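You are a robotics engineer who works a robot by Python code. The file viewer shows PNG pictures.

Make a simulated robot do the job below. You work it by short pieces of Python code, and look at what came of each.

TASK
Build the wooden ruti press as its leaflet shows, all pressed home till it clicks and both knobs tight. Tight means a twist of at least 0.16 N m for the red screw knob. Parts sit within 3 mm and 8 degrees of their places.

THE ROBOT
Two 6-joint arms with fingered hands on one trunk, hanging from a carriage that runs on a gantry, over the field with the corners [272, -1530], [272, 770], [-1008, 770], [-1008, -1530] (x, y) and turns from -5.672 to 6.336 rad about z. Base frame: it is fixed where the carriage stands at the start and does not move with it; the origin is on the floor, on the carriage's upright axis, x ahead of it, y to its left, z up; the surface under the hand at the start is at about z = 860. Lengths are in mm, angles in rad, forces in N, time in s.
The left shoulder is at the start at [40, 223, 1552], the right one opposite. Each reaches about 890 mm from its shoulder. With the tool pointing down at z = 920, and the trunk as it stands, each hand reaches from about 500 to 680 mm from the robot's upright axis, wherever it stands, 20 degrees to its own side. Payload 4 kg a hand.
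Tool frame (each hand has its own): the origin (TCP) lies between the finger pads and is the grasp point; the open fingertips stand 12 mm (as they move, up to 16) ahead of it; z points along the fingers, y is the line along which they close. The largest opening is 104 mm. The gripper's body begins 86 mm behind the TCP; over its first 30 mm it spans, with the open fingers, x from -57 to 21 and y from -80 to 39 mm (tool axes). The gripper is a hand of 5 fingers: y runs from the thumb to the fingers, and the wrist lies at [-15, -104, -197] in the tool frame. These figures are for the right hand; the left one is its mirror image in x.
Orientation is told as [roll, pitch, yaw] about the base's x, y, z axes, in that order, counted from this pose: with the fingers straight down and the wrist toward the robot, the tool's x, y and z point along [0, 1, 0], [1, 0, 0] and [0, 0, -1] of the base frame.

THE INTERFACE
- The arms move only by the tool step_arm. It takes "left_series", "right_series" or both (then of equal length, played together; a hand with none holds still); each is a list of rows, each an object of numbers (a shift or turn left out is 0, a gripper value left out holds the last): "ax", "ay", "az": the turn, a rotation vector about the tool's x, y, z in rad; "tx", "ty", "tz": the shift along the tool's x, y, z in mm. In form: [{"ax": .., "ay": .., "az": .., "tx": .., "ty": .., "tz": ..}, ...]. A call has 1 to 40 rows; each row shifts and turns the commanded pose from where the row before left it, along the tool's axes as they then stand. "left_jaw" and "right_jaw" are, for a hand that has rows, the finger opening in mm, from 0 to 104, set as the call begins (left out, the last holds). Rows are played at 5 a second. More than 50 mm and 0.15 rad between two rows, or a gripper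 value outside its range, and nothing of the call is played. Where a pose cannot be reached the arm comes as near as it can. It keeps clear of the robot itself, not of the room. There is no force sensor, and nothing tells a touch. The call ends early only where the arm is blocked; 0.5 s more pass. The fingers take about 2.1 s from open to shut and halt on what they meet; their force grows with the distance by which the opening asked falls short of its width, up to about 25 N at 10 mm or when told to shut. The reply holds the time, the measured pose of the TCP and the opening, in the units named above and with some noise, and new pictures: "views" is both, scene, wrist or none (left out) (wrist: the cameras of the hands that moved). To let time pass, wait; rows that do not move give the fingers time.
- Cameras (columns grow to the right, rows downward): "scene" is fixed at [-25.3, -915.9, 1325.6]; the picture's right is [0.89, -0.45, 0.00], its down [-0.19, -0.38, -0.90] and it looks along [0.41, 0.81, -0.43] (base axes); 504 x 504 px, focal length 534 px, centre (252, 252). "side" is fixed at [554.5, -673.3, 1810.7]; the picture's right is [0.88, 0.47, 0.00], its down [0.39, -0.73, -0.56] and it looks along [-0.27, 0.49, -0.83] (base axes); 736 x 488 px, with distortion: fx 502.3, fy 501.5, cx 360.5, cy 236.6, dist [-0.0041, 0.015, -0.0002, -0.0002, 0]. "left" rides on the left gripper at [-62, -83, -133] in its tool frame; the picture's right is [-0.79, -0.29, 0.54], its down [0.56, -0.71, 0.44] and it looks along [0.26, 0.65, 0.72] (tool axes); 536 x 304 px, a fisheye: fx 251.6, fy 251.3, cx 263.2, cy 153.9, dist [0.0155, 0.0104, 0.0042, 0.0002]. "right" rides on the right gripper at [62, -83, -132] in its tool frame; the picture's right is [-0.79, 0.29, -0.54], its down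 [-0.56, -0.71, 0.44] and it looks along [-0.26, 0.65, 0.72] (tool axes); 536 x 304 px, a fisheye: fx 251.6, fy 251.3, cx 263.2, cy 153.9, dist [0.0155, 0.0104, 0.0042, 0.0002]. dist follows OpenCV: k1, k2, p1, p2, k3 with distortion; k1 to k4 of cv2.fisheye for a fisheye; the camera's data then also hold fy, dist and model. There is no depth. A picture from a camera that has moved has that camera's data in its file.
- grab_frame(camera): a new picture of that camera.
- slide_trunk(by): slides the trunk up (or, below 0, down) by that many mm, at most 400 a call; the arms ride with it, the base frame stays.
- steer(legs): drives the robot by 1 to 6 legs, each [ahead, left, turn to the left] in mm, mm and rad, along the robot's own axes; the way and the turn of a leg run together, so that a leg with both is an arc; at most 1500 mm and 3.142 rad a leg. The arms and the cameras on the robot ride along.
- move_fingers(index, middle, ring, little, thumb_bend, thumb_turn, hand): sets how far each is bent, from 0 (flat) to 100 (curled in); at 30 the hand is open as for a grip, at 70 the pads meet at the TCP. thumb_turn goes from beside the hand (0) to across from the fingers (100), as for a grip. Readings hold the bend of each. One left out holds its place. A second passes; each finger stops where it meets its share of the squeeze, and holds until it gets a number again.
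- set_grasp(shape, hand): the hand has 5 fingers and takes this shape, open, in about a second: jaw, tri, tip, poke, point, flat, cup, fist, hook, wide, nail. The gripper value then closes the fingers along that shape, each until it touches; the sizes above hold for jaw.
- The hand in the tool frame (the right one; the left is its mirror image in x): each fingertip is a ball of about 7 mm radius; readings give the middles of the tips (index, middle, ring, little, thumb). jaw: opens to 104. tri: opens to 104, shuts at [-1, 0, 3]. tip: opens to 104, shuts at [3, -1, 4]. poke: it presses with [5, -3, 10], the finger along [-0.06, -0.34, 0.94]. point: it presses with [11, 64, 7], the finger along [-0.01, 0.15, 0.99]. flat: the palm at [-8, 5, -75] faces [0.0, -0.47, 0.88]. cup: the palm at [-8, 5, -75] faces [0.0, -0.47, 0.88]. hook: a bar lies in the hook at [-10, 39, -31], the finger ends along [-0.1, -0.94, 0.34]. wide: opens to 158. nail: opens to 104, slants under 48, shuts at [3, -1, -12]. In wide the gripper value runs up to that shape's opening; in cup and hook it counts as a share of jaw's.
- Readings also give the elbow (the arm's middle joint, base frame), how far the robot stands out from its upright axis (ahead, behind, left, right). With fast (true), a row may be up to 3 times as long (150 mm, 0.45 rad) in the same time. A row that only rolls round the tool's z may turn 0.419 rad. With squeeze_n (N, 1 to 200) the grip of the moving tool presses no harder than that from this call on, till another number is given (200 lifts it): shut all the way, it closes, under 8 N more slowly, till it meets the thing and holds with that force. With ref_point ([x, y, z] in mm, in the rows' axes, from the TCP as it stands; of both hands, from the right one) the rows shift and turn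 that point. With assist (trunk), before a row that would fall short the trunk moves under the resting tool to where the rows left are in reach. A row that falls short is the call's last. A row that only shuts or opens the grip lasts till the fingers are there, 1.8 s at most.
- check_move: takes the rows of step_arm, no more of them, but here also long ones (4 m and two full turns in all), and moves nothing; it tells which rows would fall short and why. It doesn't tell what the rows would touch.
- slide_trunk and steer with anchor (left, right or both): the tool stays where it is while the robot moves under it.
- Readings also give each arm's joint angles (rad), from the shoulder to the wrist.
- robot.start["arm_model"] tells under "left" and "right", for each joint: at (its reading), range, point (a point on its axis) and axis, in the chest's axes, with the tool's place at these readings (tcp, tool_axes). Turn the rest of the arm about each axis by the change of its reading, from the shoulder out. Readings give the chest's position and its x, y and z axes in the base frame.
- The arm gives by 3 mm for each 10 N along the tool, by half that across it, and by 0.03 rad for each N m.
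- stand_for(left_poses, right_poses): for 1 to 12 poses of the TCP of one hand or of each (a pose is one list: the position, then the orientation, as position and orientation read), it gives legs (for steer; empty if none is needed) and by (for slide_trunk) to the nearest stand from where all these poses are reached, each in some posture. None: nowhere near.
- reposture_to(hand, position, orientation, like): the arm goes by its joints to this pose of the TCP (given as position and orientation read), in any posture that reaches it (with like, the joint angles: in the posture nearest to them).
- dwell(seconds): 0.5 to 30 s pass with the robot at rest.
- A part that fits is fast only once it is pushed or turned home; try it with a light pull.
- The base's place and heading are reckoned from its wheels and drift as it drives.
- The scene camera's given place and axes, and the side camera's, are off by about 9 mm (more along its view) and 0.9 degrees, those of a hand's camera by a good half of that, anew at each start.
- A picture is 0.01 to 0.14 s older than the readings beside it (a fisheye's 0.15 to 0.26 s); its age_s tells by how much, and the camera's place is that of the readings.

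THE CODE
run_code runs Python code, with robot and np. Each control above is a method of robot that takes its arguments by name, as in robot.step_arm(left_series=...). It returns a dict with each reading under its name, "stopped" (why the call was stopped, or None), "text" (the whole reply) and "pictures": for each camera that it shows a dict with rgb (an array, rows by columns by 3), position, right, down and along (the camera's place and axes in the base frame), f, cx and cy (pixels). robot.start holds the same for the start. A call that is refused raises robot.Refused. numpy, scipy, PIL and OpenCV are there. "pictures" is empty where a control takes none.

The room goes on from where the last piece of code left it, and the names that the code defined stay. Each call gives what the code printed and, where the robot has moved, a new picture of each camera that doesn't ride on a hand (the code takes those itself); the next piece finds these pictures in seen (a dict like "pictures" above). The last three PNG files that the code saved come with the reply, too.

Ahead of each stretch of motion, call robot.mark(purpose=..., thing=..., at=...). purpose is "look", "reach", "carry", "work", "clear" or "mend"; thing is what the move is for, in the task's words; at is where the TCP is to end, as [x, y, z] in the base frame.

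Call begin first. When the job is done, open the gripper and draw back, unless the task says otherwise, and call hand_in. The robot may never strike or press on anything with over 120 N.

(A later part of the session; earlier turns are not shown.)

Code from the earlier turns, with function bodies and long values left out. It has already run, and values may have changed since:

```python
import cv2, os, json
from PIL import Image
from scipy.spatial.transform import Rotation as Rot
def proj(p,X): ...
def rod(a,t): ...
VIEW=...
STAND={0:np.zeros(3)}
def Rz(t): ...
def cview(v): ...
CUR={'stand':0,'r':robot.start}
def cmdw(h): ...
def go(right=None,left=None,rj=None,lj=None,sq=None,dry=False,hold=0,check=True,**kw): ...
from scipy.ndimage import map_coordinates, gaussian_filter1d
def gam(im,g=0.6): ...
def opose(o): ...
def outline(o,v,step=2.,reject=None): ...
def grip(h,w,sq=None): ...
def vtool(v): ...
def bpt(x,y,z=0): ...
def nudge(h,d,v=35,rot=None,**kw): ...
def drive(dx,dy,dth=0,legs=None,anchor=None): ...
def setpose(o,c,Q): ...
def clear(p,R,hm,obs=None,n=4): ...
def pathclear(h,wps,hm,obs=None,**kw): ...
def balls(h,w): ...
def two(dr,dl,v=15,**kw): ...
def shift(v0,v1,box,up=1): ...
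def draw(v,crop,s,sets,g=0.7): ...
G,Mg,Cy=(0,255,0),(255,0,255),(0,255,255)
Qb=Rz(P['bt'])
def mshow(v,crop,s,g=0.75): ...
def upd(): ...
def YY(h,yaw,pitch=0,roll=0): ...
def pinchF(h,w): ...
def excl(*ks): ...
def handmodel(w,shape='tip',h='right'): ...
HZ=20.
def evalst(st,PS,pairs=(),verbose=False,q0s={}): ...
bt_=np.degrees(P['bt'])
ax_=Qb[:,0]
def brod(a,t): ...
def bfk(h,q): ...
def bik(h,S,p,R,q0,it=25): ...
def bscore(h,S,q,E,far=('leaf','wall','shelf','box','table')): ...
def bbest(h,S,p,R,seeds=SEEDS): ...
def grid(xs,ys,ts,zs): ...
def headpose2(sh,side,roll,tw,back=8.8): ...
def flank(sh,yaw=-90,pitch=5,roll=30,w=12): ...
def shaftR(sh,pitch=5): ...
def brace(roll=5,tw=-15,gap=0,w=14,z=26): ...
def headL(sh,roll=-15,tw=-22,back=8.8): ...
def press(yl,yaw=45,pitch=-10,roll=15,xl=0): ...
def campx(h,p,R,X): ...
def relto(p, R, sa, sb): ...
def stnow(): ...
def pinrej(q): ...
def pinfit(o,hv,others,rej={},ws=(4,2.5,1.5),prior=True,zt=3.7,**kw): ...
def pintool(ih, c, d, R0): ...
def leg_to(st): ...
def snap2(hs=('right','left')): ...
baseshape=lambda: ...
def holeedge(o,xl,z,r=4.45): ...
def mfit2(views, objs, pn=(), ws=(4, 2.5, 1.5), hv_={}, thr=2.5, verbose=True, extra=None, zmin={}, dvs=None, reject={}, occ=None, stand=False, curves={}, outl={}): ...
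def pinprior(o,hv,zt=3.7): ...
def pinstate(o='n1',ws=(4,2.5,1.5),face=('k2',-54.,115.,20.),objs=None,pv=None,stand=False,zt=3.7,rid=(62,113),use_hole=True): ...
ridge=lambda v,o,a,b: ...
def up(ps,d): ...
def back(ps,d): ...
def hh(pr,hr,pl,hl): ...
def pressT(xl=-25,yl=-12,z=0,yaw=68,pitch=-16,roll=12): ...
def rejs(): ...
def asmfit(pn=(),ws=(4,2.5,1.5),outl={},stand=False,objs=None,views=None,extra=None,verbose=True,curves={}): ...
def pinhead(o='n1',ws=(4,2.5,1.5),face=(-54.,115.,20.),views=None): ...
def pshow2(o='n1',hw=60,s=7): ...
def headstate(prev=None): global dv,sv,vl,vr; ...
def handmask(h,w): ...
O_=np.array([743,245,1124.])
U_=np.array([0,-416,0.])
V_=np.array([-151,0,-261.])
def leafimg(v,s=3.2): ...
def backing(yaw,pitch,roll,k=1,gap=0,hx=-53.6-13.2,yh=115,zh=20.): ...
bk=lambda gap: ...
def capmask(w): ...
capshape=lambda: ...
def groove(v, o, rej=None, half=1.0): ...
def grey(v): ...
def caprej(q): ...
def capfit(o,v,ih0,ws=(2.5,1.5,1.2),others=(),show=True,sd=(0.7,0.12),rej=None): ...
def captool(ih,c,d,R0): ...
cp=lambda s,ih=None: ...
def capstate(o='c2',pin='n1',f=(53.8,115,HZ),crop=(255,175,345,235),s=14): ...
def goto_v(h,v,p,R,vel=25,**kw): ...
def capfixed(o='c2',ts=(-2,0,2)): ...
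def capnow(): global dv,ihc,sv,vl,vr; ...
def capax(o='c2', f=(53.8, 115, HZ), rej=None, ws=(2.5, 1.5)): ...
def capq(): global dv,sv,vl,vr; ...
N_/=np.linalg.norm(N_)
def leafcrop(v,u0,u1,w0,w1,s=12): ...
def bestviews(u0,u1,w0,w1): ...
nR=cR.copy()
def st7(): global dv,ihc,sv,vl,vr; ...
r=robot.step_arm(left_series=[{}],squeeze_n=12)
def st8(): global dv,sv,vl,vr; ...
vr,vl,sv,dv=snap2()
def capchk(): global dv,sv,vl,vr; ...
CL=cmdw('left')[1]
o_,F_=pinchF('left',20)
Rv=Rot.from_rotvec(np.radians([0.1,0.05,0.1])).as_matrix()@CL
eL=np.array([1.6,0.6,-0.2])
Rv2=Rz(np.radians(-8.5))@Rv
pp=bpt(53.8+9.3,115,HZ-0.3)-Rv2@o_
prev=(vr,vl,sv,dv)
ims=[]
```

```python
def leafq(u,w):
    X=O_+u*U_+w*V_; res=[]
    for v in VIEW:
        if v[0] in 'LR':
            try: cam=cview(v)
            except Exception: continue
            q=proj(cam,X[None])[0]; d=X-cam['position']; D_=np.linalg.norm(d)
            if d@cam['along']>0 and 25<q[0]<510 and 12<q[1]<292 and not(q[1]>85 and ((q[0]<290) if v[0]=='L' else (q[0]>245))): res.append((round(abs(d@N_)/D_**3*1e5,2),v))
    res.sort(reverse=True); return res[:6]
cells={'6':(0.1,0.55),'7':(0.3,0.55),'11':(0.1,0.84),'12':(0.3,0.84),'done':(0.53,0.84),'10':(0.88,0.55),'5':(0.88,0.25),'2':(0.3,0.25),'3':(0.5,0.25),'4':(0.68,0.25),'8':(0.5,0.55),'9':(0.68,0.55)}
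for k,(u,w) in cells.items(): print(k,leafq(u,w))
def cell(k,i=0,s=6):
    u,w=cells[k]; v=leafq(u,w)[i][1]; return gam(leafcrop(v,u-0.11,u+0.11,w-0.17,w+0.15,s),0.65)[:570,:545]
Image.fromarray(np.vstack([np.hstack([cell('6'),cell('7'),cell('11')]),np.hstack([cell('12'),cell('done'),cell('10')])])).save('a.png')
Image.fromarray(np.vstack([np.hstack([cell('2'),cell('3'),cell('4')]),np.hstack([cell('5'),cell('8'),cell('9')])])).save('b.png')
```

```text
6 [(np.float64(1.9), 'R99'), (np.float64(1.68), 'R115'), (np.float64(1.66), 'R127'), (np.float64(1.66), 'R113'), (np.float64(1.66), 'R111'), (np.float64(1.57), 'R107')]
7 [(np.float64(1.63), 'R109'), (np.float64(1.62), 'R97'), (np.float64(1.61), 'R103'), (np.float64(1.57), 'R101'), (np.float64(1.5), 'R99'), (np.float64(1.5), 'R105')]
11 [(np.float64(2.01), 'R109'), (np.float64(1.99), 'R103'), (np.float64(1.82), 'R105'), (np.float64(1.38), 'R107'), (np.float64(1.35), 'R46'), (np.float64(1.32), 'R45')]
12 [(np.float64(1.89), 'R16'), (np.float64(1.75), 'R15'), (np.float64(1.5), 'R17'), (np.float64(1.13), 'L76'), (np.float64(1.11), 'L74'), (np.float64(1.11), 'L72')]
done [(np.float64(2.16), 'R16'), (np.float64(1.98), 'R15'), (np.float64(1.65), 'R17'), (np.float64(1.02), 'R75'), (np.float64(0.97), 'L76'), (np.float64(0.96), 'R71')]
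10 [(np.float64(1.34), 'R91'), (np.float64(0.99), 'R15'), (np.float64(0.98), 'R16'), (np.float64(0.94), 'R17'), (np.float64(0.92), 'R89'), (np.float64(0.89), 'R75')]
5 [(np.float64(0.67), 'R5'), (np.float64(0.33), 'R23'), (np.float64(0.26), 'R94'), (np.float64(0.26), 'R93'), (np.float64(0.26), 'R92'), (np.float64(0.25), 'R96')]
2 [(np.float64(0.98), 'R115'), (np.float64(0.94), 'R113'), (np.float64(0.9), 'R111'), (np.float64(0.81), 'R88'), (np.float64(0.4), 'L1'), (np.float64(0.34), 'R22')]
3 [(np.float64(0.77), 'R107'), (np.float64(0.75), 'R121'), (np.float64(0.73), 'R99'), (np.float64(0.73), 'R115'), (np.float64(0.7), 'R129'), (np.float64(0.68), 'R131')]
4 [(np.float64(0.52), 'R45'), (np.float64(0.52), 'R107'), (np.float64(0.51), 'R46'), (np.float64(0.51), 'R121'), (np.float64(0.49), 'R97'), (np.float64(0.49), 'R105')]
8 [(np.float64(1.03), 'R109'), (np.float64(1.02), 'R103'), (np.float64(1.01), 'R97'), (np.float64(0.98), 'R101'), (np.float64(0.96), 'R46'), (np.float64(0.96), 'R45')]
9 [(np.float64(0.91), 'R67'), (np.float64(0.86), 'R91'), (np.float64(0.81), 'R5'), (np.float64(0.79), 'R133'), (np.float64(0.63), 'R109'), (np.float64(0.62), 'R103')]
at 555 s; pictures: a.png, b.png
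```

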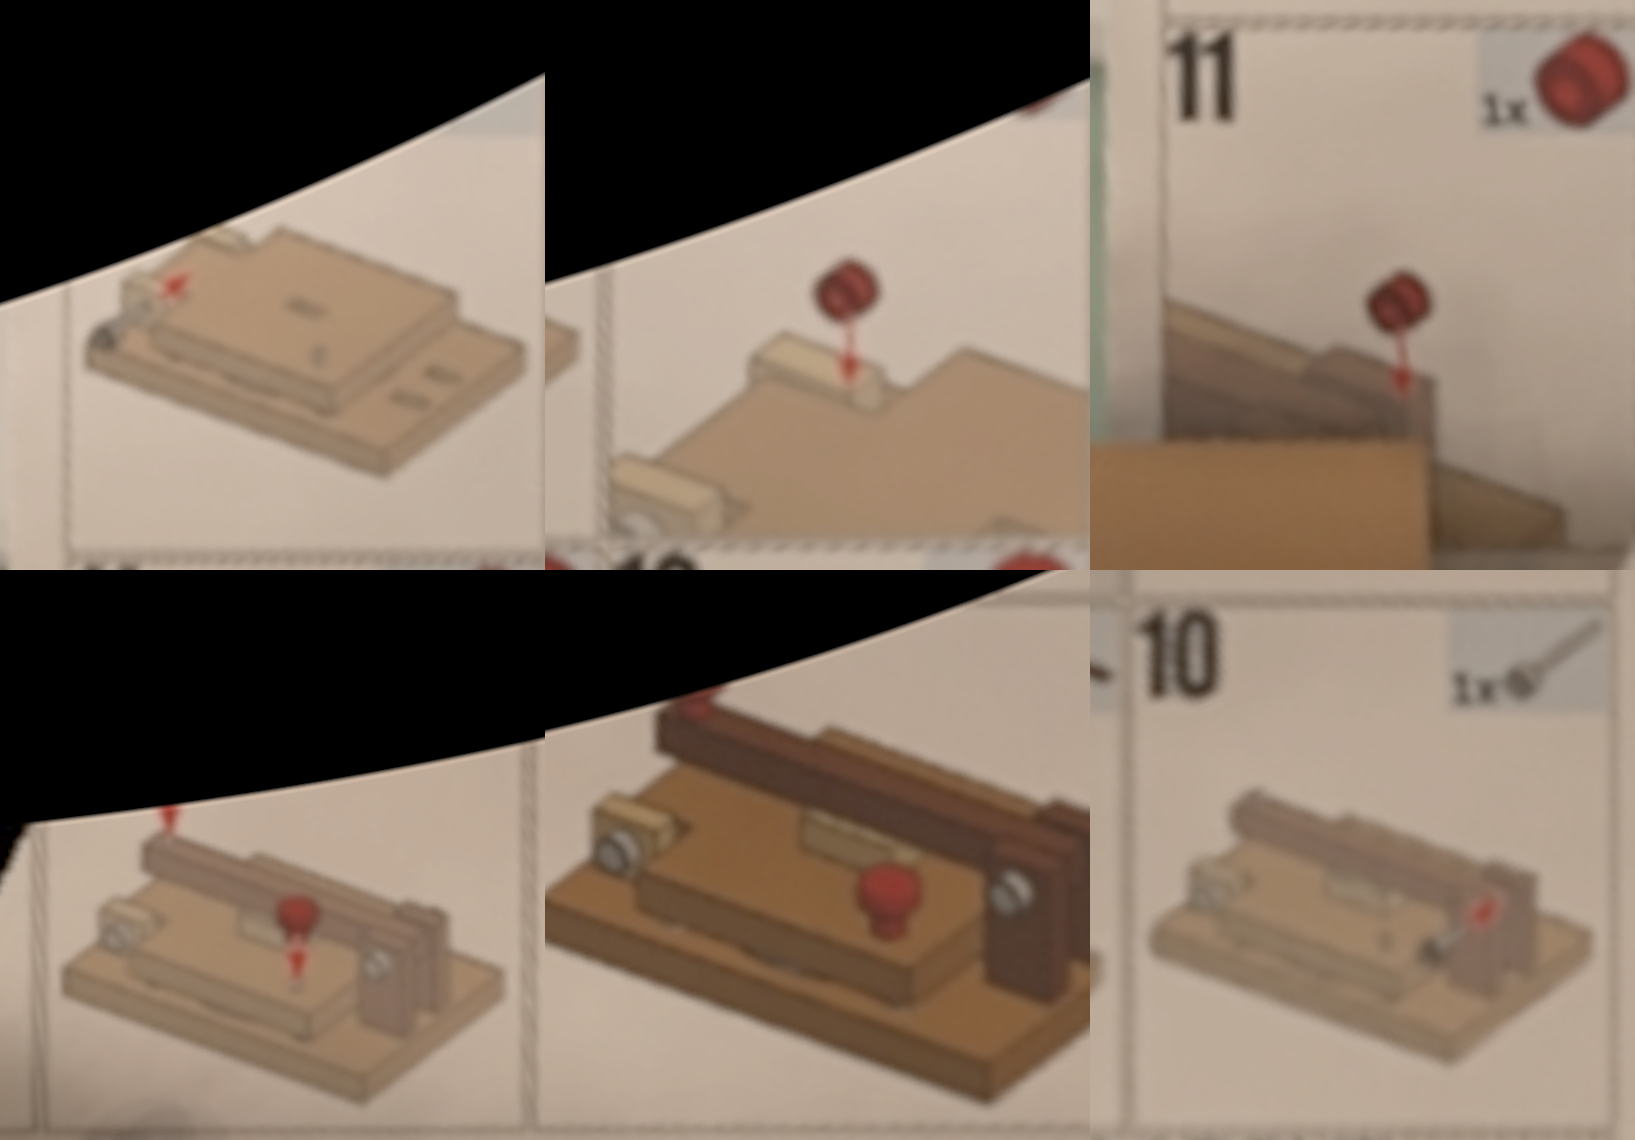

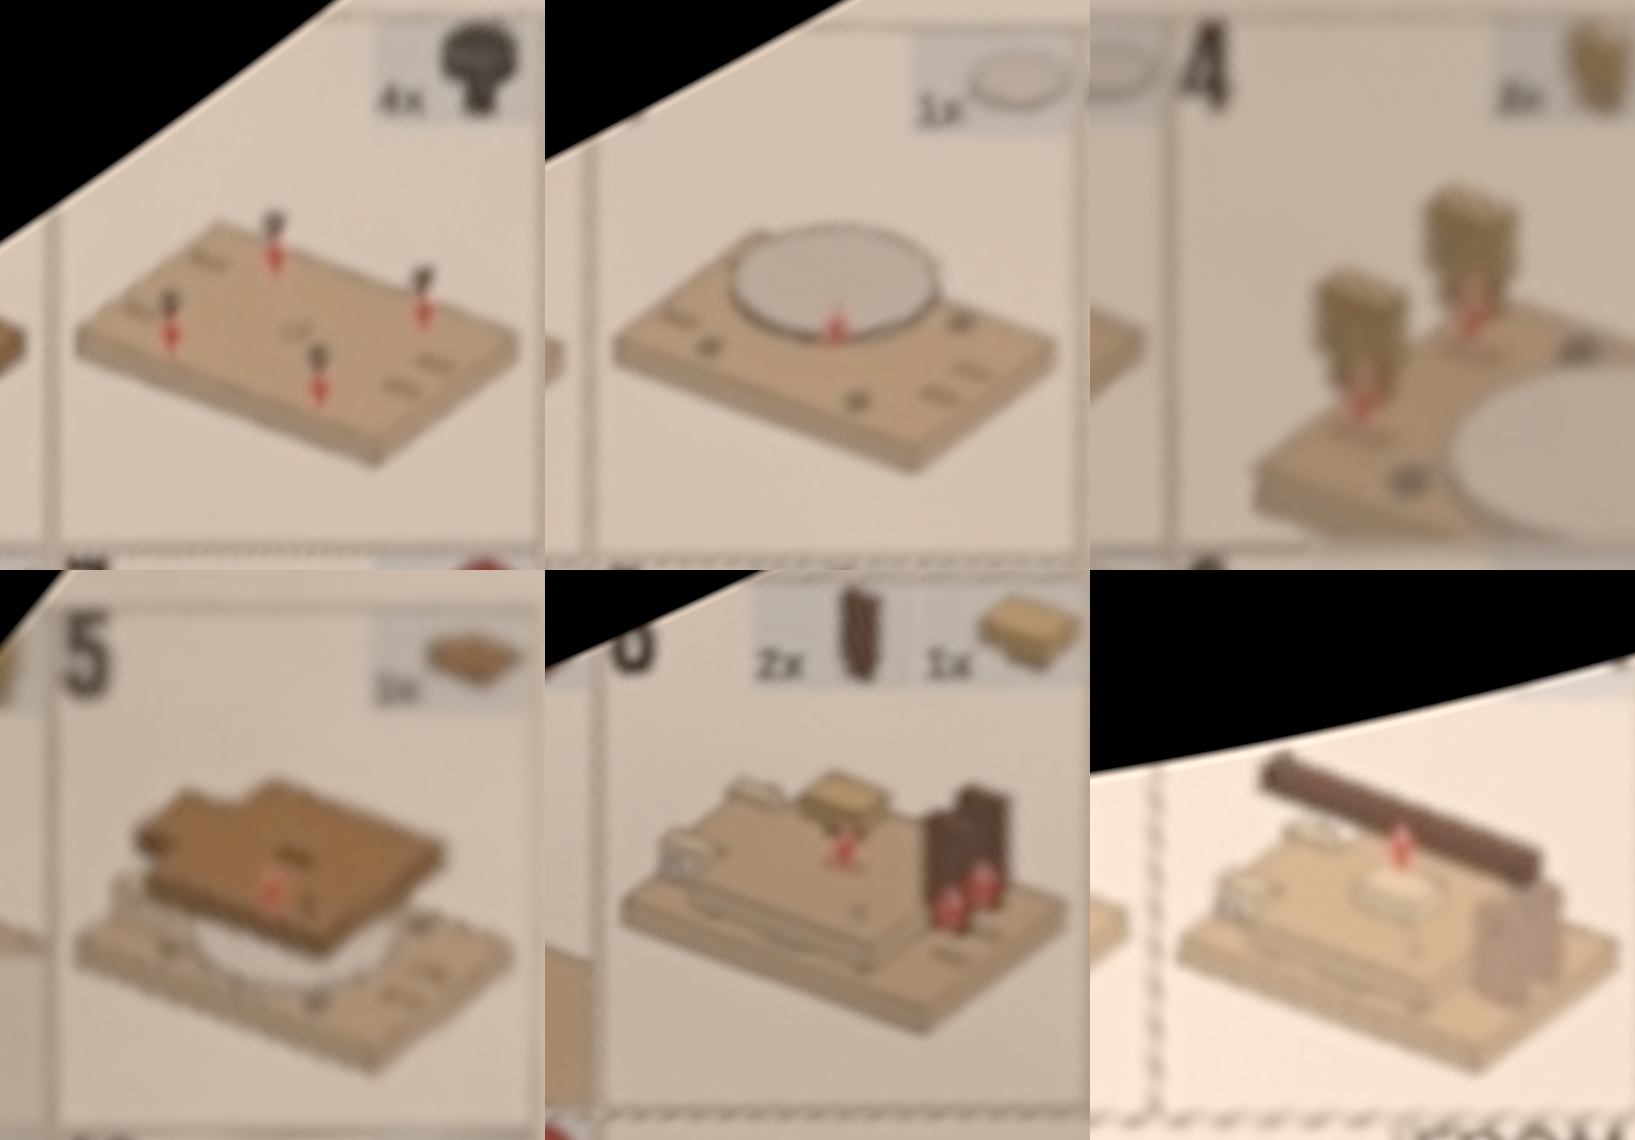

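```python
from scipy.ndimage import map_coordinates
def topview(v,s=10):
    im=leafcrop(v,0.69,0.99,0.72,1.0,s).astype(float); g=im.mean(2)
    m=((im[...,0]-im[...,2])/(g+1)>0.42)&(g>15); m=cv2.morphologyEx(m.astype(np.uint8),cv2.MORPH_CLOSE,np.ones((9,9))); n,l,st,_=cv2.connectedComponentsWithStats(m); k=1+np.argmax(st[1:,4]); x,y,w,h=st[k,:4]
    def edge(pts,d):
        out=[]
        for p in pts:
            t=np.arange(-40,40,0.5); pr=gaussian_filter1d(map_coordinates(g,[p[1]+t*d[1],p[0]+t*d[0]],order=1),4,order=1); i=np.argmax(pr); out.append(np.array(p)+t[i]*np.array(d))
        out=np.array(out); L=cv2.fitLine(out.astype(np.float32),cv2.DIST_HUBER,0,.01,.01).ravel(); return np.cross([L[2],L[3],1],[L[2]+L[0],L[3]+L[1],1])
    f=np.linspace(.06,.94,60); T=edge([(x+a*w,y) for a in f],(0,-1)); Bo=edge([(x+a*w,y+h) for a in f],(0,1)); Le=edge([(x,y+a*h) for a in f],(-1,0)); Ri=edge([(x+w,y+a*h) for a in f],(1,0))
    C=np.array([np.cross(a,b) for a,b in ((T,Le),(T,Ri),(Bo,Ri),(Bo,Le))]); C=C[:,:2]/C[:,2:]
    Hm=cv2.getPerspectiveTransform(np.float32([[142,95],[-142,95],[-142,-95],[142,-95]]),C.astype(np.float32))
    def samp(yb,xb): q=cv2.perspectiveTransform(np.stack(np.broadcast_arrays(yb,xb),-1).reshape(1,-1,2).astype(np.float64),Hm)[0]; return np.stack([map_coordinates(im[...,c],[q[:,1],q[:,0]],order=1) for c in range(3)],-1).reshape(*np.broadcast(yb,xb).shape,3)
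    return samp
sp=topview('R14'); ims=[]
for y0,x0 in ((115,60),(115,-60),(-115,38),(-115,-38)):
    yy,xx=np.meshgrid(np.arange(y0+25,y0-25,-1/8),np.arange(x0+28,x0-28,-1/8)); im=gam(sp(yy,xx).clip(0,255).astype(np.uint8),0.6).copy()
    for t in range(x0-26,x0+28,2): r_=int((x0+28-t)*8); cv2.line(im,(0,r_),(14 if t%10 else 30,r_),(255,255,0),1); (t%10==0) and cv2.putText(im,str(t),(32,r_+4),0,0.45,(255,255,0))
    ims.append(im)
Image.fromarray(np.hstack(ims)).save('a.png')
xs=np.arange(-75,75.1,0.5)
for y0 in (115,):
    pr=sp(np.linspace(y0-4,y0+4,17)[None],xs[:,None]).mean(1); pc=sp(np.linspace(y0+12,y0+17,9)[None],xs[:,None]).mean(1)
    for x_,a,b in zip(xs,pr,pc):
        if abs(x_)>50: print(x_,a.round(),b.round())
```

```text
-75.0 [73. 45. 24.] [74. 45. 24.]
-74.5 [73. 45. 24.] [74. 45. 24.]
-74.0 [73. 45. 24.] [74. 45. 24.]
-73.5 [73. 45. 25.] [74. 45. 24.]
-73.0 [73. 45. 25.] [74. 45. 24.]
-72.5 [73. 45. 25.] [74. 45. 24.]
-72.0 [72. 45. 25.] [74. 45. 24.]
-71.5 [72. 45. 25.] [74. 46. 24.]
-71.0 [71. 45. 25.] [74. 46. 24.]
-70.5 [70. 44. 25.] [74. 46. 24.]
-70.0 [68. 43. 25.] [74. 45. 23.]
-69.5 [66. 42. 25.] [74. 45. 23.]
-69.0 [64. 41. 24.] [74. 45. 23.]
-68.5 [62. 40. 24.] [74. 45. 23.]
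-68.0 [60. 40. 24.] [74. 46. 23.]
-67.5 [59. 40. 25.] [74. 46. 24.]
-67.0 [59. 41. 27.] [74. 46. 24.]
-66.5 [60. 43. 29.] [74. 46. 24.]
-66.0 [61. 45. 32.] [74. 46. 24.]
-65.5 [64. 49. 36.] [74. 46. 24.]
-65.0 [67. 53. 41.] [73. 45. 24.]
-64.5 [71. 57. 45.] [73. 45. 24.]
-64.0 [74. 61. 49.] [73. 45. 24.]
-63.5 [78. 65. 54.] [73. 45. 24.]
-63.0 [81. 69. 57.] [73. 45. 24.]
-62.5 [84. 72. 61.] [73. 45. 24.]
-62.0 [86. 74. 63.] [73. 45. 24.]
-61.5 [88. 76. 64.] [73. 45. 24.]
-61.0 [89. 77. 65.] [73. 45. 24.]
-60.5 [89. 77. 66.] [73. 46. 24.]
-60.0 [90. 78. 66.] [72. 46. 24.]
-59.5 [89. 77. 66.] [72. 46. 24.]
-59.0 [89. 77. 65.] [72. 45. 24.]
-58.5 [88. 76. 64.] [71. 45. 25.]
-58.0 [87. 75. 62.] [71. 45. 24.]
-57.5 [86. 74. 60.] [71. 45. 24.]
-57.0 [85. 72. 58.] [70. 44. 24.]
-56.5 [83. 70. 56.] [70. 44. 23.]
-56.0 [82. 67. 52.] [69. 44. 23.]
-55.5 [80. 65. 49.] [70. 45. 23.]
-55.0 [78. 62. 45.] [72. 47. 24.]
-54.5 [77. 60. 42.] [74. 50. 26.]
-54.0 [77. 59. 40.] [78. 53. 29.]
-53.5 [78. 59. 39.] [81. 57. 32.]
-53.0 [81. 61. 39.] [86. 61. 35.]
-52.5 [84. 63. 40.] [90. 65. 38.]
-52.0 [88. 66. 41.] [93. 68. 40.]
-51.5 [92. 69. 42.] [96. 70. 42.]
-51.0 [95. 71. 43.] [98. 73. 44.]
-50.5 [97. 72. 43.] [101.  75.  45.]
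50.5 [101.  74.  45.] [102.  76.  46.]
51.0 [99. 73. 45.] [102.  75.  47.]
51.5 [96. 71. 44.] [98. 72. 45.]
52.0 [91. 66. 41.] [92. 66. 40.]
52.5 [86. 62. 39.] [85. 60. 35.]
53.0 [80. 56. 35.] [77. 53. 29.]
53.5 [74. 49. 31.] [70. 47. 24.]
54.0 [67. 42. 26.] [67. 43. 22.]
54.5 [62. 36. 21.] [65. 41. 20.]
55.0 [59. 30. 18.] [65. 40. 20.]
55.5 [59. 26. 16.] [66. 41. 21.]
56.0 [60. 25. 16.] [68. 43. 23.]
56.5 [64. 25. 17.] [71. 45. 24.]
57.0 [68. 25. 18.] [73. 46. 25.]
57.5 [72. 25. 20.] [73. 46. 26.]
58.0 [76. 26. 21.] [74. 46. 25.]
58.5 [79. 27. 21.] [74. 46. 25.]
59.0 [81. 27. 22.] [75. 46. 25.]
59.5 [82. 27. 22.] [75. 46. 25.]
60.0 [83. 27. 22.] [75. 46. 25.]
60.5 [82. 27. 22.] [75. 46. 25.]
61.0 [82. 26. 22.] [75. 45. 25.]
61.5 [80. 26. 21.] [74. 46. 25.]
62.0 [78. 25. 21.] [74. 46. 25.]
62.5 [75. 24. 20.] [74. 46. 25.]
63.0 [73. 23. 19.] [74. 46. 25.]
63.5 [70. 23. 18.] [74. 46. 25.]
64.0 [68. 23. 18.] [74. 46. 25.]
64.5 [68. 23. 18.] [75. 46. 25.]
65.0 [67. 23. 19.] [75. 46. 25.]
65.5 [66. 24. 19.] [74. 46. 25.]
66.0 [66. 25. 20.] [74. 46. 25.]
66.5 [65. 25. 20.] [74. 46. 24.]
67.0 [63. 25. 19.] [74. 46. 24.]
67.5 [61. 24. 18.] [74. 46. 24.]
68.0 [58. 23. 16.] [74. 46. 24.]
68.5 [57. 24. 16.] [74. 46. 24.]
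69.0 [57. 25. 16.] [74. 46. 24.]
69.5 [58. 27. 17.] [74. 46. 24.]
70.0 [61. 31. 19.] [74. 46. 24.]
70.5 [65. 35. 21.] [74. 45. 24.]
71.0 [68. 39. 24.] [74. 45. 24.]
71.5 [72. 43. 26.] [74. 45. 24.]
72.0 [74. 45. 27.] [74. 45. 24.]
72.5 [75. 46. 27.] [74. 46. 24.]
73.0 [75. 46. 26.] [74. 46. 24.]
73.5 [75. 46. 25.] [75. 45. 24.]
74.0 [75. 46. 25.] [75. 45. 24.]
74.5 [75. 46. 24.] [75. 45. 24.]
75.0 [75. 46. 24.] [75. 45. 24.]
at 555 s; pictures: a.png
```

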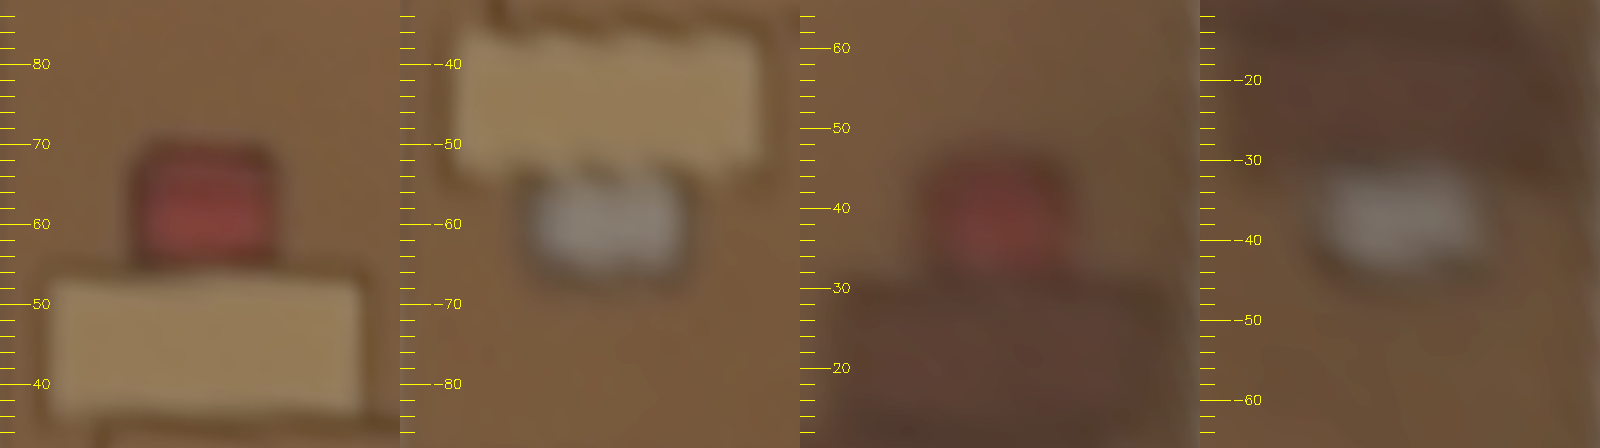

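```python
print(stnow(),CUR['r']['right_joint angles'],CUR['r']['left_joint angles'])
print([ (v,(vtool(v)[0]).round(1),np.round(vtool(v)[1],2).tolist()) for v in ('R164','R165','R166','R167','R168') if v in VIEW])
```

```text
(np.float64(224.6847950806809), np.float64(125.22127190069601), np.float64(-0.2521246923168856), np.float64(1579.2)) [-0.574, -0.143, 0.0, 1.332, 1.534, -1.161, -2.714] [0.073, 0.045, 0.0, 0.962, 1.159, -1.531, -1.29]
[('R164', array([280.3, 145. , 910.8]), [[-1.0, -0.07, -0.02], [-0.07, 1.0, 0.0], [0.02, 0.0, -1.0]]), ('R165', array([297.7, 146.7, 911.9]), [[-1.0, -0.07, -0.03], [-0.07, 1.0, 0.0], [0.02, 0.01, -1.0]]), ('R166', array([334.1, 143.9, 913.5]), [[-1.0, -0.07, -0.02], [-0.07, 1.0, 0.0], [0.02, 0.0, -1.0]]), ('R167', array([385.1,  20.2, 955. ]), [[-0.93, 0.37, -0.1], [0.32, 0.89, 0.33], [0.21, 0.27, -0.94]]), ('R168', array([387.9,  18.3, 942. ]), [[-0.92, 0.37, -0.1], [0.32, 0.89, 0.33], [0.21, 0.27, -0.94]])]
at 555 s; pictures: none, as the robot has not moved
```

```python
S0=np.array([stnow()],float)
def gripP(xl,pitch,roll=0,dyaw=0,yh=115,zh=HZ,zt=3.7):
    R=rod([0,0,1],np.radians(dyaw))@YY('right',90+bt_,pitch,roll); return bpt(xl,yh,zh)-R@[-1.5,-0.3,zt],R
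for pitch in (0,-15,-25,-35,-45):
  for roll in (0,-15,15):
    out=[]
    for xl in (-71,-110,-155):
        p,R=gripP(xl,pitch,roll); s,q=bbest('right',S0,p,R); out.append((round(s[0],2),q[0].round(2).tolist()))
    p,R=gripP(-71,pitch,roll); print(pitch,roll,[o[0] for o in out],out[2][1],clear(p,R,handmodel(26,'tri','right'),excl('pin1'),n=3))
```

```text
0 0 [np.float64(-0.5), np.float64(-0.5), np.float64(-0.5)] [-0.75, -0.28, 1.54, -2.71, 1.1, 0.89] {'lid': -3.8, 'k2': 1.5, 'base': 11.4}
0 -15 [np.float64(-0.5), np.float64(-0.5), np.float64(-0.5)] [-0.85, -0.26, 1.5, -2.44, 0.86, 0.5] {'lid': -4.1, 'k2': 1.4, 'base': 9.6}
0 15 [np.float64(-3.34), np.float64(-3.3), np.float64(-3.14)] [-0.62, -0.38, 1.59, -0.06, -1.43, -1.97] {'lid': -3.8, 'k2': 0.6, 'base': 9.2}
-15 0 [np.float64(-0.5), np.float64(-0.5), np.float64(-0.5)] [-0.65, -0.16, 1.38, -2.37, 1.22, 0.76] {'lid': -8.8, 'k2': 1.1, 'base': 6.7}
-15 -15 [np.float64(-0.5), np.float64(-0.39), np.float64(-0.18)] [-0.77, -0.37, 1.68, 0.69, -1.23, -2.48] {'lid': -9.6, 'k2': 1.4, 'base': 6.2}
-15 15 [np.float64(-1.11), np.float64(-1.05), np.float64(-0.9)] [-0.53, -0.38, 1.51, 0.34, -1.57, -2.0] {'lid': -8.8, 'k2': -1.3, 'base': 7.2}
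-25 0 [np.float64(-0.14), np.float64(-0.13), np.float64(-0.11)] [-0.6, -0.3, 1.56, 0.73, -1.48, -2.23] {'lid': -12.7, 'k2': 1.0, 'base': 3.4}
-25 -15 [np.float64(-0.11), np.float64(-0.09), np.float64(-0.06)] [-0.7, -0.25, 1.59, 0.94, -1.31, -2.47] {'lid': -12.9, 'k2': 1.4, 'base': 2.9}
-25 15 [np.float64(-0.16), np.float64(-0.15), np.float64(-0.14)] [-0.47, -0.33, 1.43, 0.59, -1.64, -2.03] {'lid': -12.6, 'k2': -1.1, 'base': 3.8}
-35 0 [np.float64(-0.05), np.float64(-0.03), np.float64(-0.01)] [-0.52, -0.2, 1.42, 0.97, -1.55, -2.27] {'lid': -16.4, 'base': 0.2, 'k2': 1.2}
-35 -15 [np.float64(-0.01), np.float64(0.01), np.float64(0.04)] [-0.61, -0.15, 1.45, 1.17, -1.39, -2.51] {'lid': -14.0, 'base': -0.2, 'k2': 1.4}
-35 15 [np.float64(-0.07), np.float64(-0.06), np.float64(-0.05)] [-0.39, -0.24, 1.3, 0.81, -1.69, -2.09] {'lid': -16.2, 'k2': -3.7, 'base': 0.7}
-45 0 [np.float64(0.03), np.float64(0.04), np.float64(0.06)] [-0.41, -0.13, 1.22, 1.17, -1.62, -2.35] {'lid': -19.9, 'stud2': -10.3, 'base': -2.5}
-45 -15 [np.float64(0.06), np.float64(0.08), np.float64(0.1)] [-0.5, -0.09, 1.24, 1.37, -1.49, -2.58] {'lid': -14.0, 'base': -2.9, 'k2': 1.4}
-45 15 [np.float64(-0.01), np.float64(0.0), np.float64(0.02)] [-0.27, -0.17, 1.08, 1.0, -1.74, -2.19] {'lid': -21.1, 'k2': -4.8, 'base': -2.1}
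at 555 s; pictures: none, as the robot has not moved
```

```python
for pitch in (0,5,10,15):
    for xl in (-72,-98): p,R=gripP(xl,pitch); print(pitch,xl,clear(p,R,handmodel(26,'tri','right'),excl('pin1'),n=3))
S=grid(np.arange(-20,241,20),np.arange(100,421,20),np.arange(-0.65,0.8,0.2),[1579,1622])
sc=np.full(len(S),9.)
for xl,pitch in ((-72,8),(-150,4),(-98,0),(-150,0)):
    sc=np.minimum(sc,bbest('right',S,*gripP(xl,pitch))[0])
s0=np.array(stnow()); d=np.hypot(S[:,0]-s0[0],S[:,1]-s0[1])+300*abs(S[:,2]-s0[2])+abs(S[:,3]-1579)
i=np.where(sc>0.05)[0]; i=i[np.argsort(d[i])][:14]
for k in i: print(S[k],sc[k].round(2),d[k].round())
```

```text
0 -72 {'lid': -3.8, 'k2': 2.5, 'base': 11.4}
0 -98 {'lid': 8.0, 'base': 11.4, 'k2': 17.8}
5 -72 {'lid': -1.8, 'k2': 2.5, 'base': 9.6}
5 -98 {'lid': 8.7, 'base': 9.6, 'k2': 16.4}
10 -72 {'lid': -0.4, 'k2': 2.5, 'base': 7.9}
10 -98 {'base': 7.9, 'lid': 9.3, 'k2': 15.3}
15 -72 {'lid': 1.0, 'k2': 2.5, 'base': 6.2}
15 -98 {'base': 6.2, 'lid': 10.0, 'k2': 14.4}
[ 220.    360.     -0.25 1579.  ] 0.09 235.0
[ 240.    360.     -0.25 1579.  ] 0.11 236.0
[ 200.    360.     -0.25 1579.  ] 0.08 237.0
[ 180.    360.     -0.25 1579.  ] 0.07 240.0
[ 160.    360.     -0.25 1579.  ] 0.06 244.0
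[ 140.    360.     -0.25 1579.  ] 0.05 250.0
[ 220.    380.     -0.25 1579.  ] 0.16 255.0
[ 220.    320.     -0.05 1579.  ] 0.07 255.0
[ 240.    380.     -0.25 1579.  ] 0.17 256.0
[ 240.    320.     -0.05 1579.  ] 0.08 256.0
[ 200.    380.     -0.25 1579.  ] 0.14 257.0
[ 200.    320.     -0.05 1579.  ] 0.07 257.0
[ 220.    340.     -0.25 1622.  ] 0.06 258.0
[ 240.    340.     -0.25 1622.  ] 0.07 259.0
at 555 s; pictures: none, as the robot has not moved
```

```python
for pitch in (15,20,25):
    for w in (24,27): p,R=gripP(-72.5,pitch); print(pitch,w,clear(p,R,handmodel(w,'tri','right'),excl('pin1'),n=3))
cL,CL=cmdw('left'); park=(cL+Qb@[22,10,62],CL)
for st in ((200,385,-0.25,1579),(200,400,-0.25,1579),(170,400,-0.25,1579),(200,370,-0.1,1579)):
    PS={'right':[gripP(-72.5,20),gripP(-152,8),gripP(-98,0),gripP(-170,0)],'left':[relto(*park,stnow(),st)]}
    print(st,evalst(np.array(st,float),PS,pairs=[(0,0),(3,0)],verbose=True), PS['left'][0][0].round())
```

```text
15 24 {'lid': 1.9, 'k2': 2.8, 'base': 6.5}
15 27 {'lid': 0.5, 'k2': 3.0, 'base': 6.1}
20 24 {'k2': 2.8, 'lid': 3.1, 'base': 4.9}
20 27 {'lid': 1.7, 'k2': 3.0, 'base': 4.4}
25 24 {'k2': 2.8, 'base': 3.4, 'lid': 3.8}
25 27 {'lid': 2.5, 'base': 2.7, 'k2': 2.9}
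right 0 e0 s0.00 d168 [-0.42 -0.19  1.73  0.11 -1.4  -1.93]
right 1 e0 s0.22 d163 [-0.59  0.03  1.84  0.53 -1.41 -1.95]
right 2 e0 s0.28 d144 [-0.42  0.09  1.73  0.71 -1.5  -1.93]
right 3 e0 s0.30 d157 [-0.6   0.16  1.81  0.78 -1.41 -1.97]
left 0 e0 s0.24 d58 [-0.03  0.08  1.32  1.2  -1.65 -1.05]
pair 0 0 303
pair 3 0 322
(200, 385, -0.25, 1579) 0.004575732634488183 [479. 418. 970.]
right 0 e0 s0.05 d168 [-0.41 -0.14  1.73  0.16 -1.41 -1.91]
right 1 e0 s0.27 d163 [-0.58  0.08  1.83  0.57 -1.4  -1.93]
right 2 e0 s0.32 d144 [-0.41  0.13  1.72  0.75 -1.5  -1.92]
right 3 e0 s0.30 d157 [-0.6   0.2   1.8   0.82 -1.4  -1.96]
left 0 e0 s0.24 d51 [-0.03  0.08  1.32  1.2  -1.65 -1.05]
pair 0 0 318
pair 3 0 322
(200, 400, -0.25, 1579) 0.049557870810358645 [479. 433. 970.]
right 0 e0 s0.03 d168 [-0.34 -0.16  1.68  0.14 -1.43 -1.9 ]
right 1 e0 s0.25 d163 [-0.51  0.06  1.8   0.54 -1.44 -1.92]
right 2 e0 s0.29 d144 [-0.34  0.1   1.67  0.72 -1.53 -1.91]
right 3 e0 s0.31 d157 [-0.52  0.17  1.77  0.79 -1.44 -1.94]
left 0 e0 s0.24 d66 [-0.03  0.08  1.32  1.2  -1.65 -1.05]
pair 0 0 311
pair 3 0 322
(170, 400, -0.25, 1579) 0.03447481861551732 [449. 433. 970.]
right 0 e0 s0.04 d168 [-0.52 -0.15  1.8   0.17 -1.33 -1.8 ]
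right 1 e0 s0.24 d163 [-0.71  0.05  1.88  0.57 -1.27 -1.85]
right 2 e0 s0.30 d144 [-0.55  0.14  1.8   0.79 -1.36 -1.83]
right 3 e0 s0.28 d157 [-0.73  0.18  1.85  0.83 -1.25 -1.9 ]
left 0 e0 s0.24 d64 [-0.03  0.08  1.32  1.2  -1.65 -1.05]
pair 0 0 318
pair 3 0 322
(200, 370, -0.1, 1579) 0.04173623843019564 [471. 445. 970.]
at 555 s; pictures: none, as the robot has not moved
```

```python
cL,CL=cmdw('left'); cR,CR=cmdw('right'); BKR=(nR.copy(),CR.copy()); CLbr=CL.copy(); cLax=cL.copy()
robot.mark(purpose='mend',thing='long pin',at=[float(x) for x in cL+Qb@[-5,4.2,6]])
go(left=[(cL+Qb@[8,0,0.5],CL,20,1.5),(cL+Qb@[8,4.0,6.3],CL,20,1.5),(cL+Qb@[-5.2,4.0,6.3],CL,15)],right=[(cR-16*ax_,CR,20)])
setpose('c2',bpt(53.8+1,115+4.5,HZ+5),opose('c2')[1]); 
vr,vl,sv,dv=snap2(); asmfit(verbose=False); setpose('n1',bpt(-54-10,115,HZ-0.3),Qb)
ims=[]
for v in (dv,sv):
    u=proj(cview(v),bpt(-68,115,20)); cr=(int(u[0])-14,int(u[1])-12,int(u[0])+14,int(u[1])+12); ims.append(draw(v,cr,15,[(outline('n1',v,step=1.5)()[0],Cy)],g=0.6))
ims.append(draw(vl,(255,180,315,216),10,[(outline('c2',vl,step=2)()[0],G)],g=0.6))
Image.fromarray(np.hstack(ims)).save('a.png')
```

```text
r t=557.8 pos [308.3 145.2 908.5] err [-0.4  0.8  1.8] roterr [-0.1   0.13 -0.2 ] w 0.0 chest 1579
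l t=557.8 pos [477.4 154.2 915.2] err [0.4 2.7 0.9] roterr [ 0.3  -0.41  0.26] w 12.3 chest 1579
at 564 s; pictures: scene, side, a.png
```

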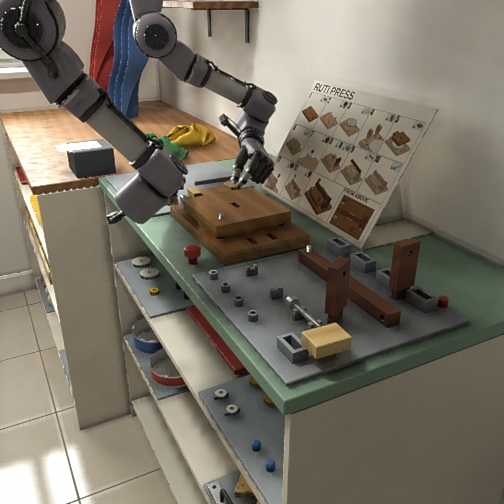

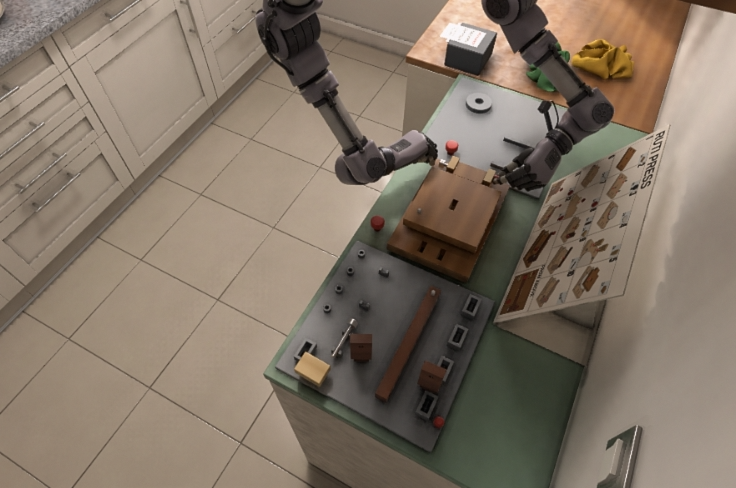

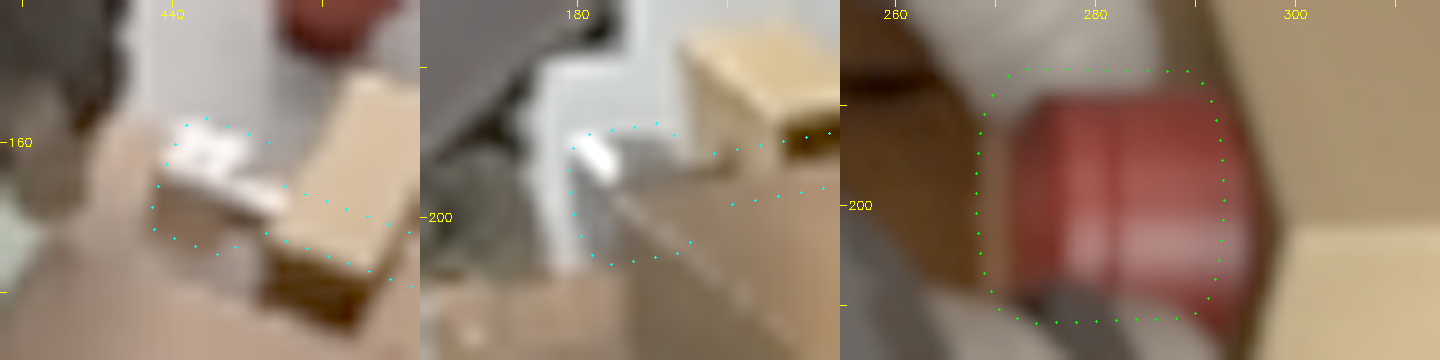

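```python
cL,CL=cmdw('left'); cR,CR=cmdw('right'); stA=stnow(); stB=(200,402,stA[2],1579)
pre=(cR+[8,0,42],CR); park=(cL+Qb@[20,8,55],CL)
print(evalst(np.array(stB,float),{'right':[pre,gripP(-72.5,18)]},verbose=True))
print(pathclear('right',[pre],handmodel(30,'tri','right')),pathclear('left',[(cL+10*ax_,CL),park],handmodel(12,'tip','left')))
robot.mark(purpose='mend',thing='long pin',at=[float(x) for x in pre[0]])
go(right=[(*pre,90)],left=[(cL+9*ax_+[0,0,3],CL,60,4),(*park,100)],rj=28)
r=drive(0,0,legs=[leg_to(stB)],anchor='right'); print(r['stopped'],stnow())
```

```text
right 0 e0 s0.30 d121 [-0.47  0.46  1.35  2.07 -1.29 -2.56]
right 1 e0 s0.08 d166 [-0.41 -0.11  1.74  0.22 -1.43 -1.91]
0.07941128915602295
{'base': (1.0, 0), 'lid': (11.0, 37), 'pin1': (13.6, 0), 'table': (22.6, 0), 'k2': (23.6, 19)} {'k1': (0.0, 0), 'pin1': (3.7, 0), 'lid': (12.7, 0), 'base': (13.7, 0), 'leaf': (30.3, 17)}
NOT PLAYED right hand would fall short: row 5 (row 5: the arm would meet the robot's body; short by 3.0 mm and 0.0 rad; another posture of the arm reaches the last pose; with assist the robot looks for a place from which the rows are in reach)
left fingertips at the last pose, as now bent (base frame): [[492.0, 149.0, 973.0], [541.0, 181.0, 1001.0], [558.0, 187.0, 994.0], [572.0, 190.0, 986.0], [491.0, 174.0, 963.0]]
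right fingertips at the last pose, as now bent (base frame): [[315.0, 155.0, 949.0], [322.0, 133.0, 950.0], [303.0, 98.0, 1000.0], [313.0, 87.0, 1007.0], [316.0, 146.0, 950.0]]
Traceback (most recent call last):
  File "code317", line 6, in <module>
    go(right=[(*pre,90)],left=[(cL+9*ax_+[0,0,3],CL,60,4),(*park,100)],rj=28)
    ~~^^^^^^^^^^^^^^^^^^^^^^^^^^^^^^^^^^^^^^^^^^^^^^^^^^^^^^^^^^^^^^^^^^^^^^^
  File "code12", line 57, in go
    if not okmove(c): print('NOT PLAYED',c['text']); raise RuntimeError('check')
                                                     ^^^^^^^^^^^^^^^^^^^^^^^^^^^
RuntimeError: check
at 564 s; pictures: scene, side
```

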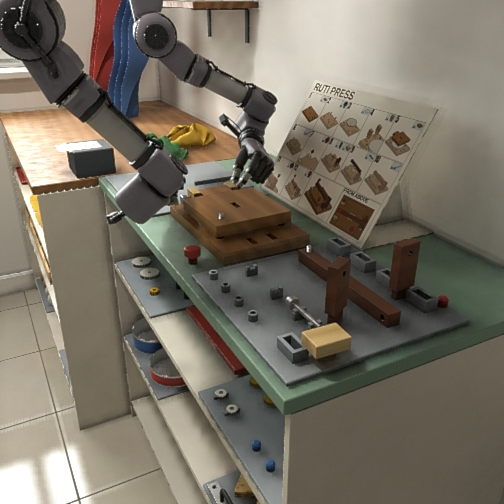

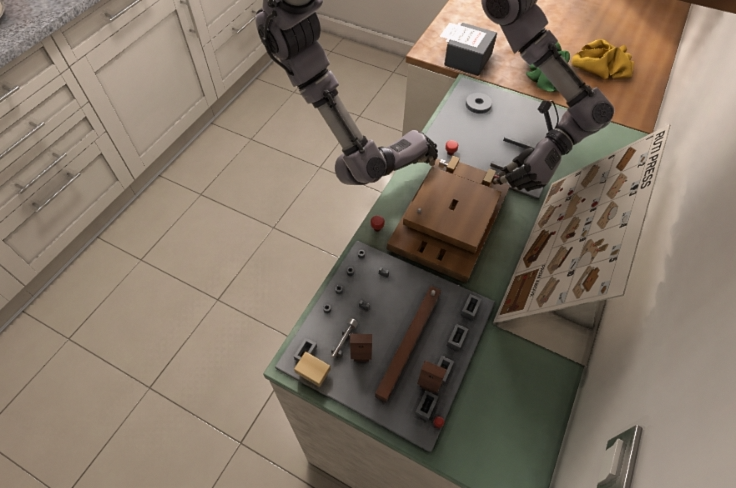

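```python
pre=(cR+[0,-18,36],CR)
print(pathclear('right',[pre],handmodel(0,'tri','right')))
go(right=[(*pre,90)],left=[(cL+9*ax_+[0,0,3],CL,60,4),(*park,100)])
r=drive(0,0,legs=[leg_to(stB)],anchor='right'); print(r['stopped'],stnow())
```

```text
{'base': (5.2, 0), 'lid': (13.0, 0), 'pin1': (14.4, 0), 'k2': (27.7, 0), 'table': (31.8, 0)}
r t=568.3 pos [308.9 126.  942.3] err [ 0.1 -0.4 -0.4] roterr [ 0.04  0.24 -0.04] w 0.0 chest 1579
l t=568.3 pos [498.5 163.1 968.7] err [ 1.5  3.3 -0.6] roterr [ 0.3  -0.41  0.26] w 13.0 chest 1579
r t=574.8 pos [306.9 125.5 945.1] err [ 0.  -0.1 -0.1] roterr [ 0.02  0.12 -0.02] w 0.0 chest 1579
l t=574.8 pos [470.8 436.  966.7] err [ 0.5  1.  -0.2] roterr [ 0.15 -0.2   0.13] w 12.6 chest 1579
carriage [196.1, 402.1, -0.257]
None (np.float64(199.2433121911695), np.float64(400.57344811941175), np.float64(-0.25522941078041284), np.float64(1579.1))
at 575 s; pictures: scene, side
```

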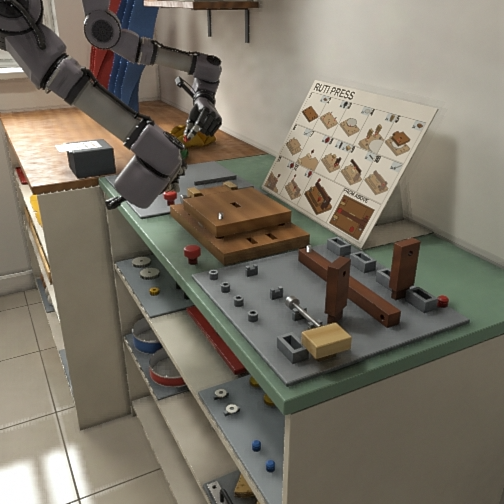

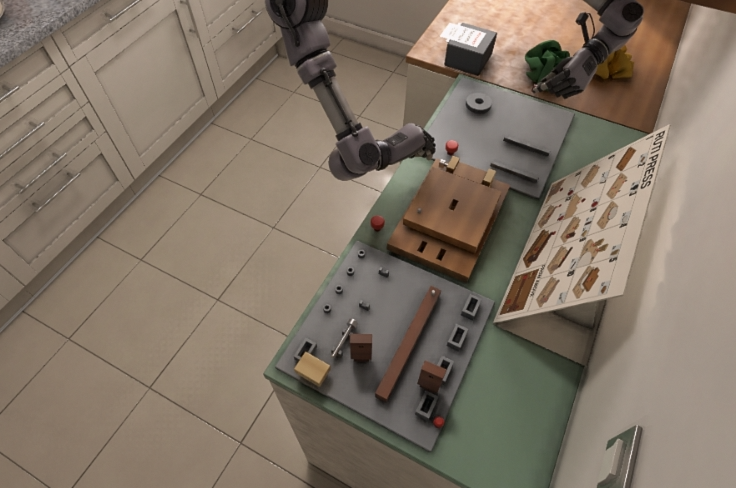

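```python
upd()
pg=gripP(-73,18); pre=back(pg,26); pre=(pre[0]+[-3,0,2],pre[1])
print(pathclear('right',[pre],handmodel(28,'tri','right')))
robot.mark(purpose='mend',thing='long pin',at=[float(x) for x in pg[0]])
go(right=[(*pre,120)],rj=27,sq=200)
vr,vl,sv,dv=snap2()
asmfit(ws=(8,5,3),stand=True,views=[vr]); asmfit(ws=(2.5,1.5),stand=True,views=[vr]); print(STAND[CUR['stand']],(vtool(vr)[0]-cmdw('right')[0]).round(1))
Image.fromarray(np.vstack([mshow(vr,(100,60,460,304),4)])).save('a.png'); print(CUR['r']['right_fingertips'])
```

```text
{'k2': (8.8, 58), 'lid': (9.9, 28), 'pin1': (16.6, 49), 'knobB': (30.2, 59), 'base': (31.6, 59)}
r t=578.3 pos [332.6 153.9 937.7] err [ 0.5 -0.7  0.3] roterr [ 0.07 -0.11 -0.15] w 25.2 chest 1579
n 316 med px 0.34 
stand 12 [0.61 1.91] -0.369
{'L@R213': 144, 'Bs@R213': 113, 'k1@R213': 50} {'R213': [-0.0, 0.0, -0.6]}
n 311 med px 0.24 
stand 12 [0.27 1.23] -0.437
{'L@R213': 143, 'Bs@R213': 109, 'k1@R213': 50} {'R213': [-0.0, -0.0, -0.8]}
[ 0.273  1.228 -0.008] [-0.1  0.2 -0.7]
[[6.9, 20.9, 4.2], [-10.2, 19.8, 4.1], [-26.7, -7.2, -54.9], [-42.4, -8.7, -62.4], [0.7, -20.6, 3.0]]
at 578 s; pictures: scene, side, a.png
```

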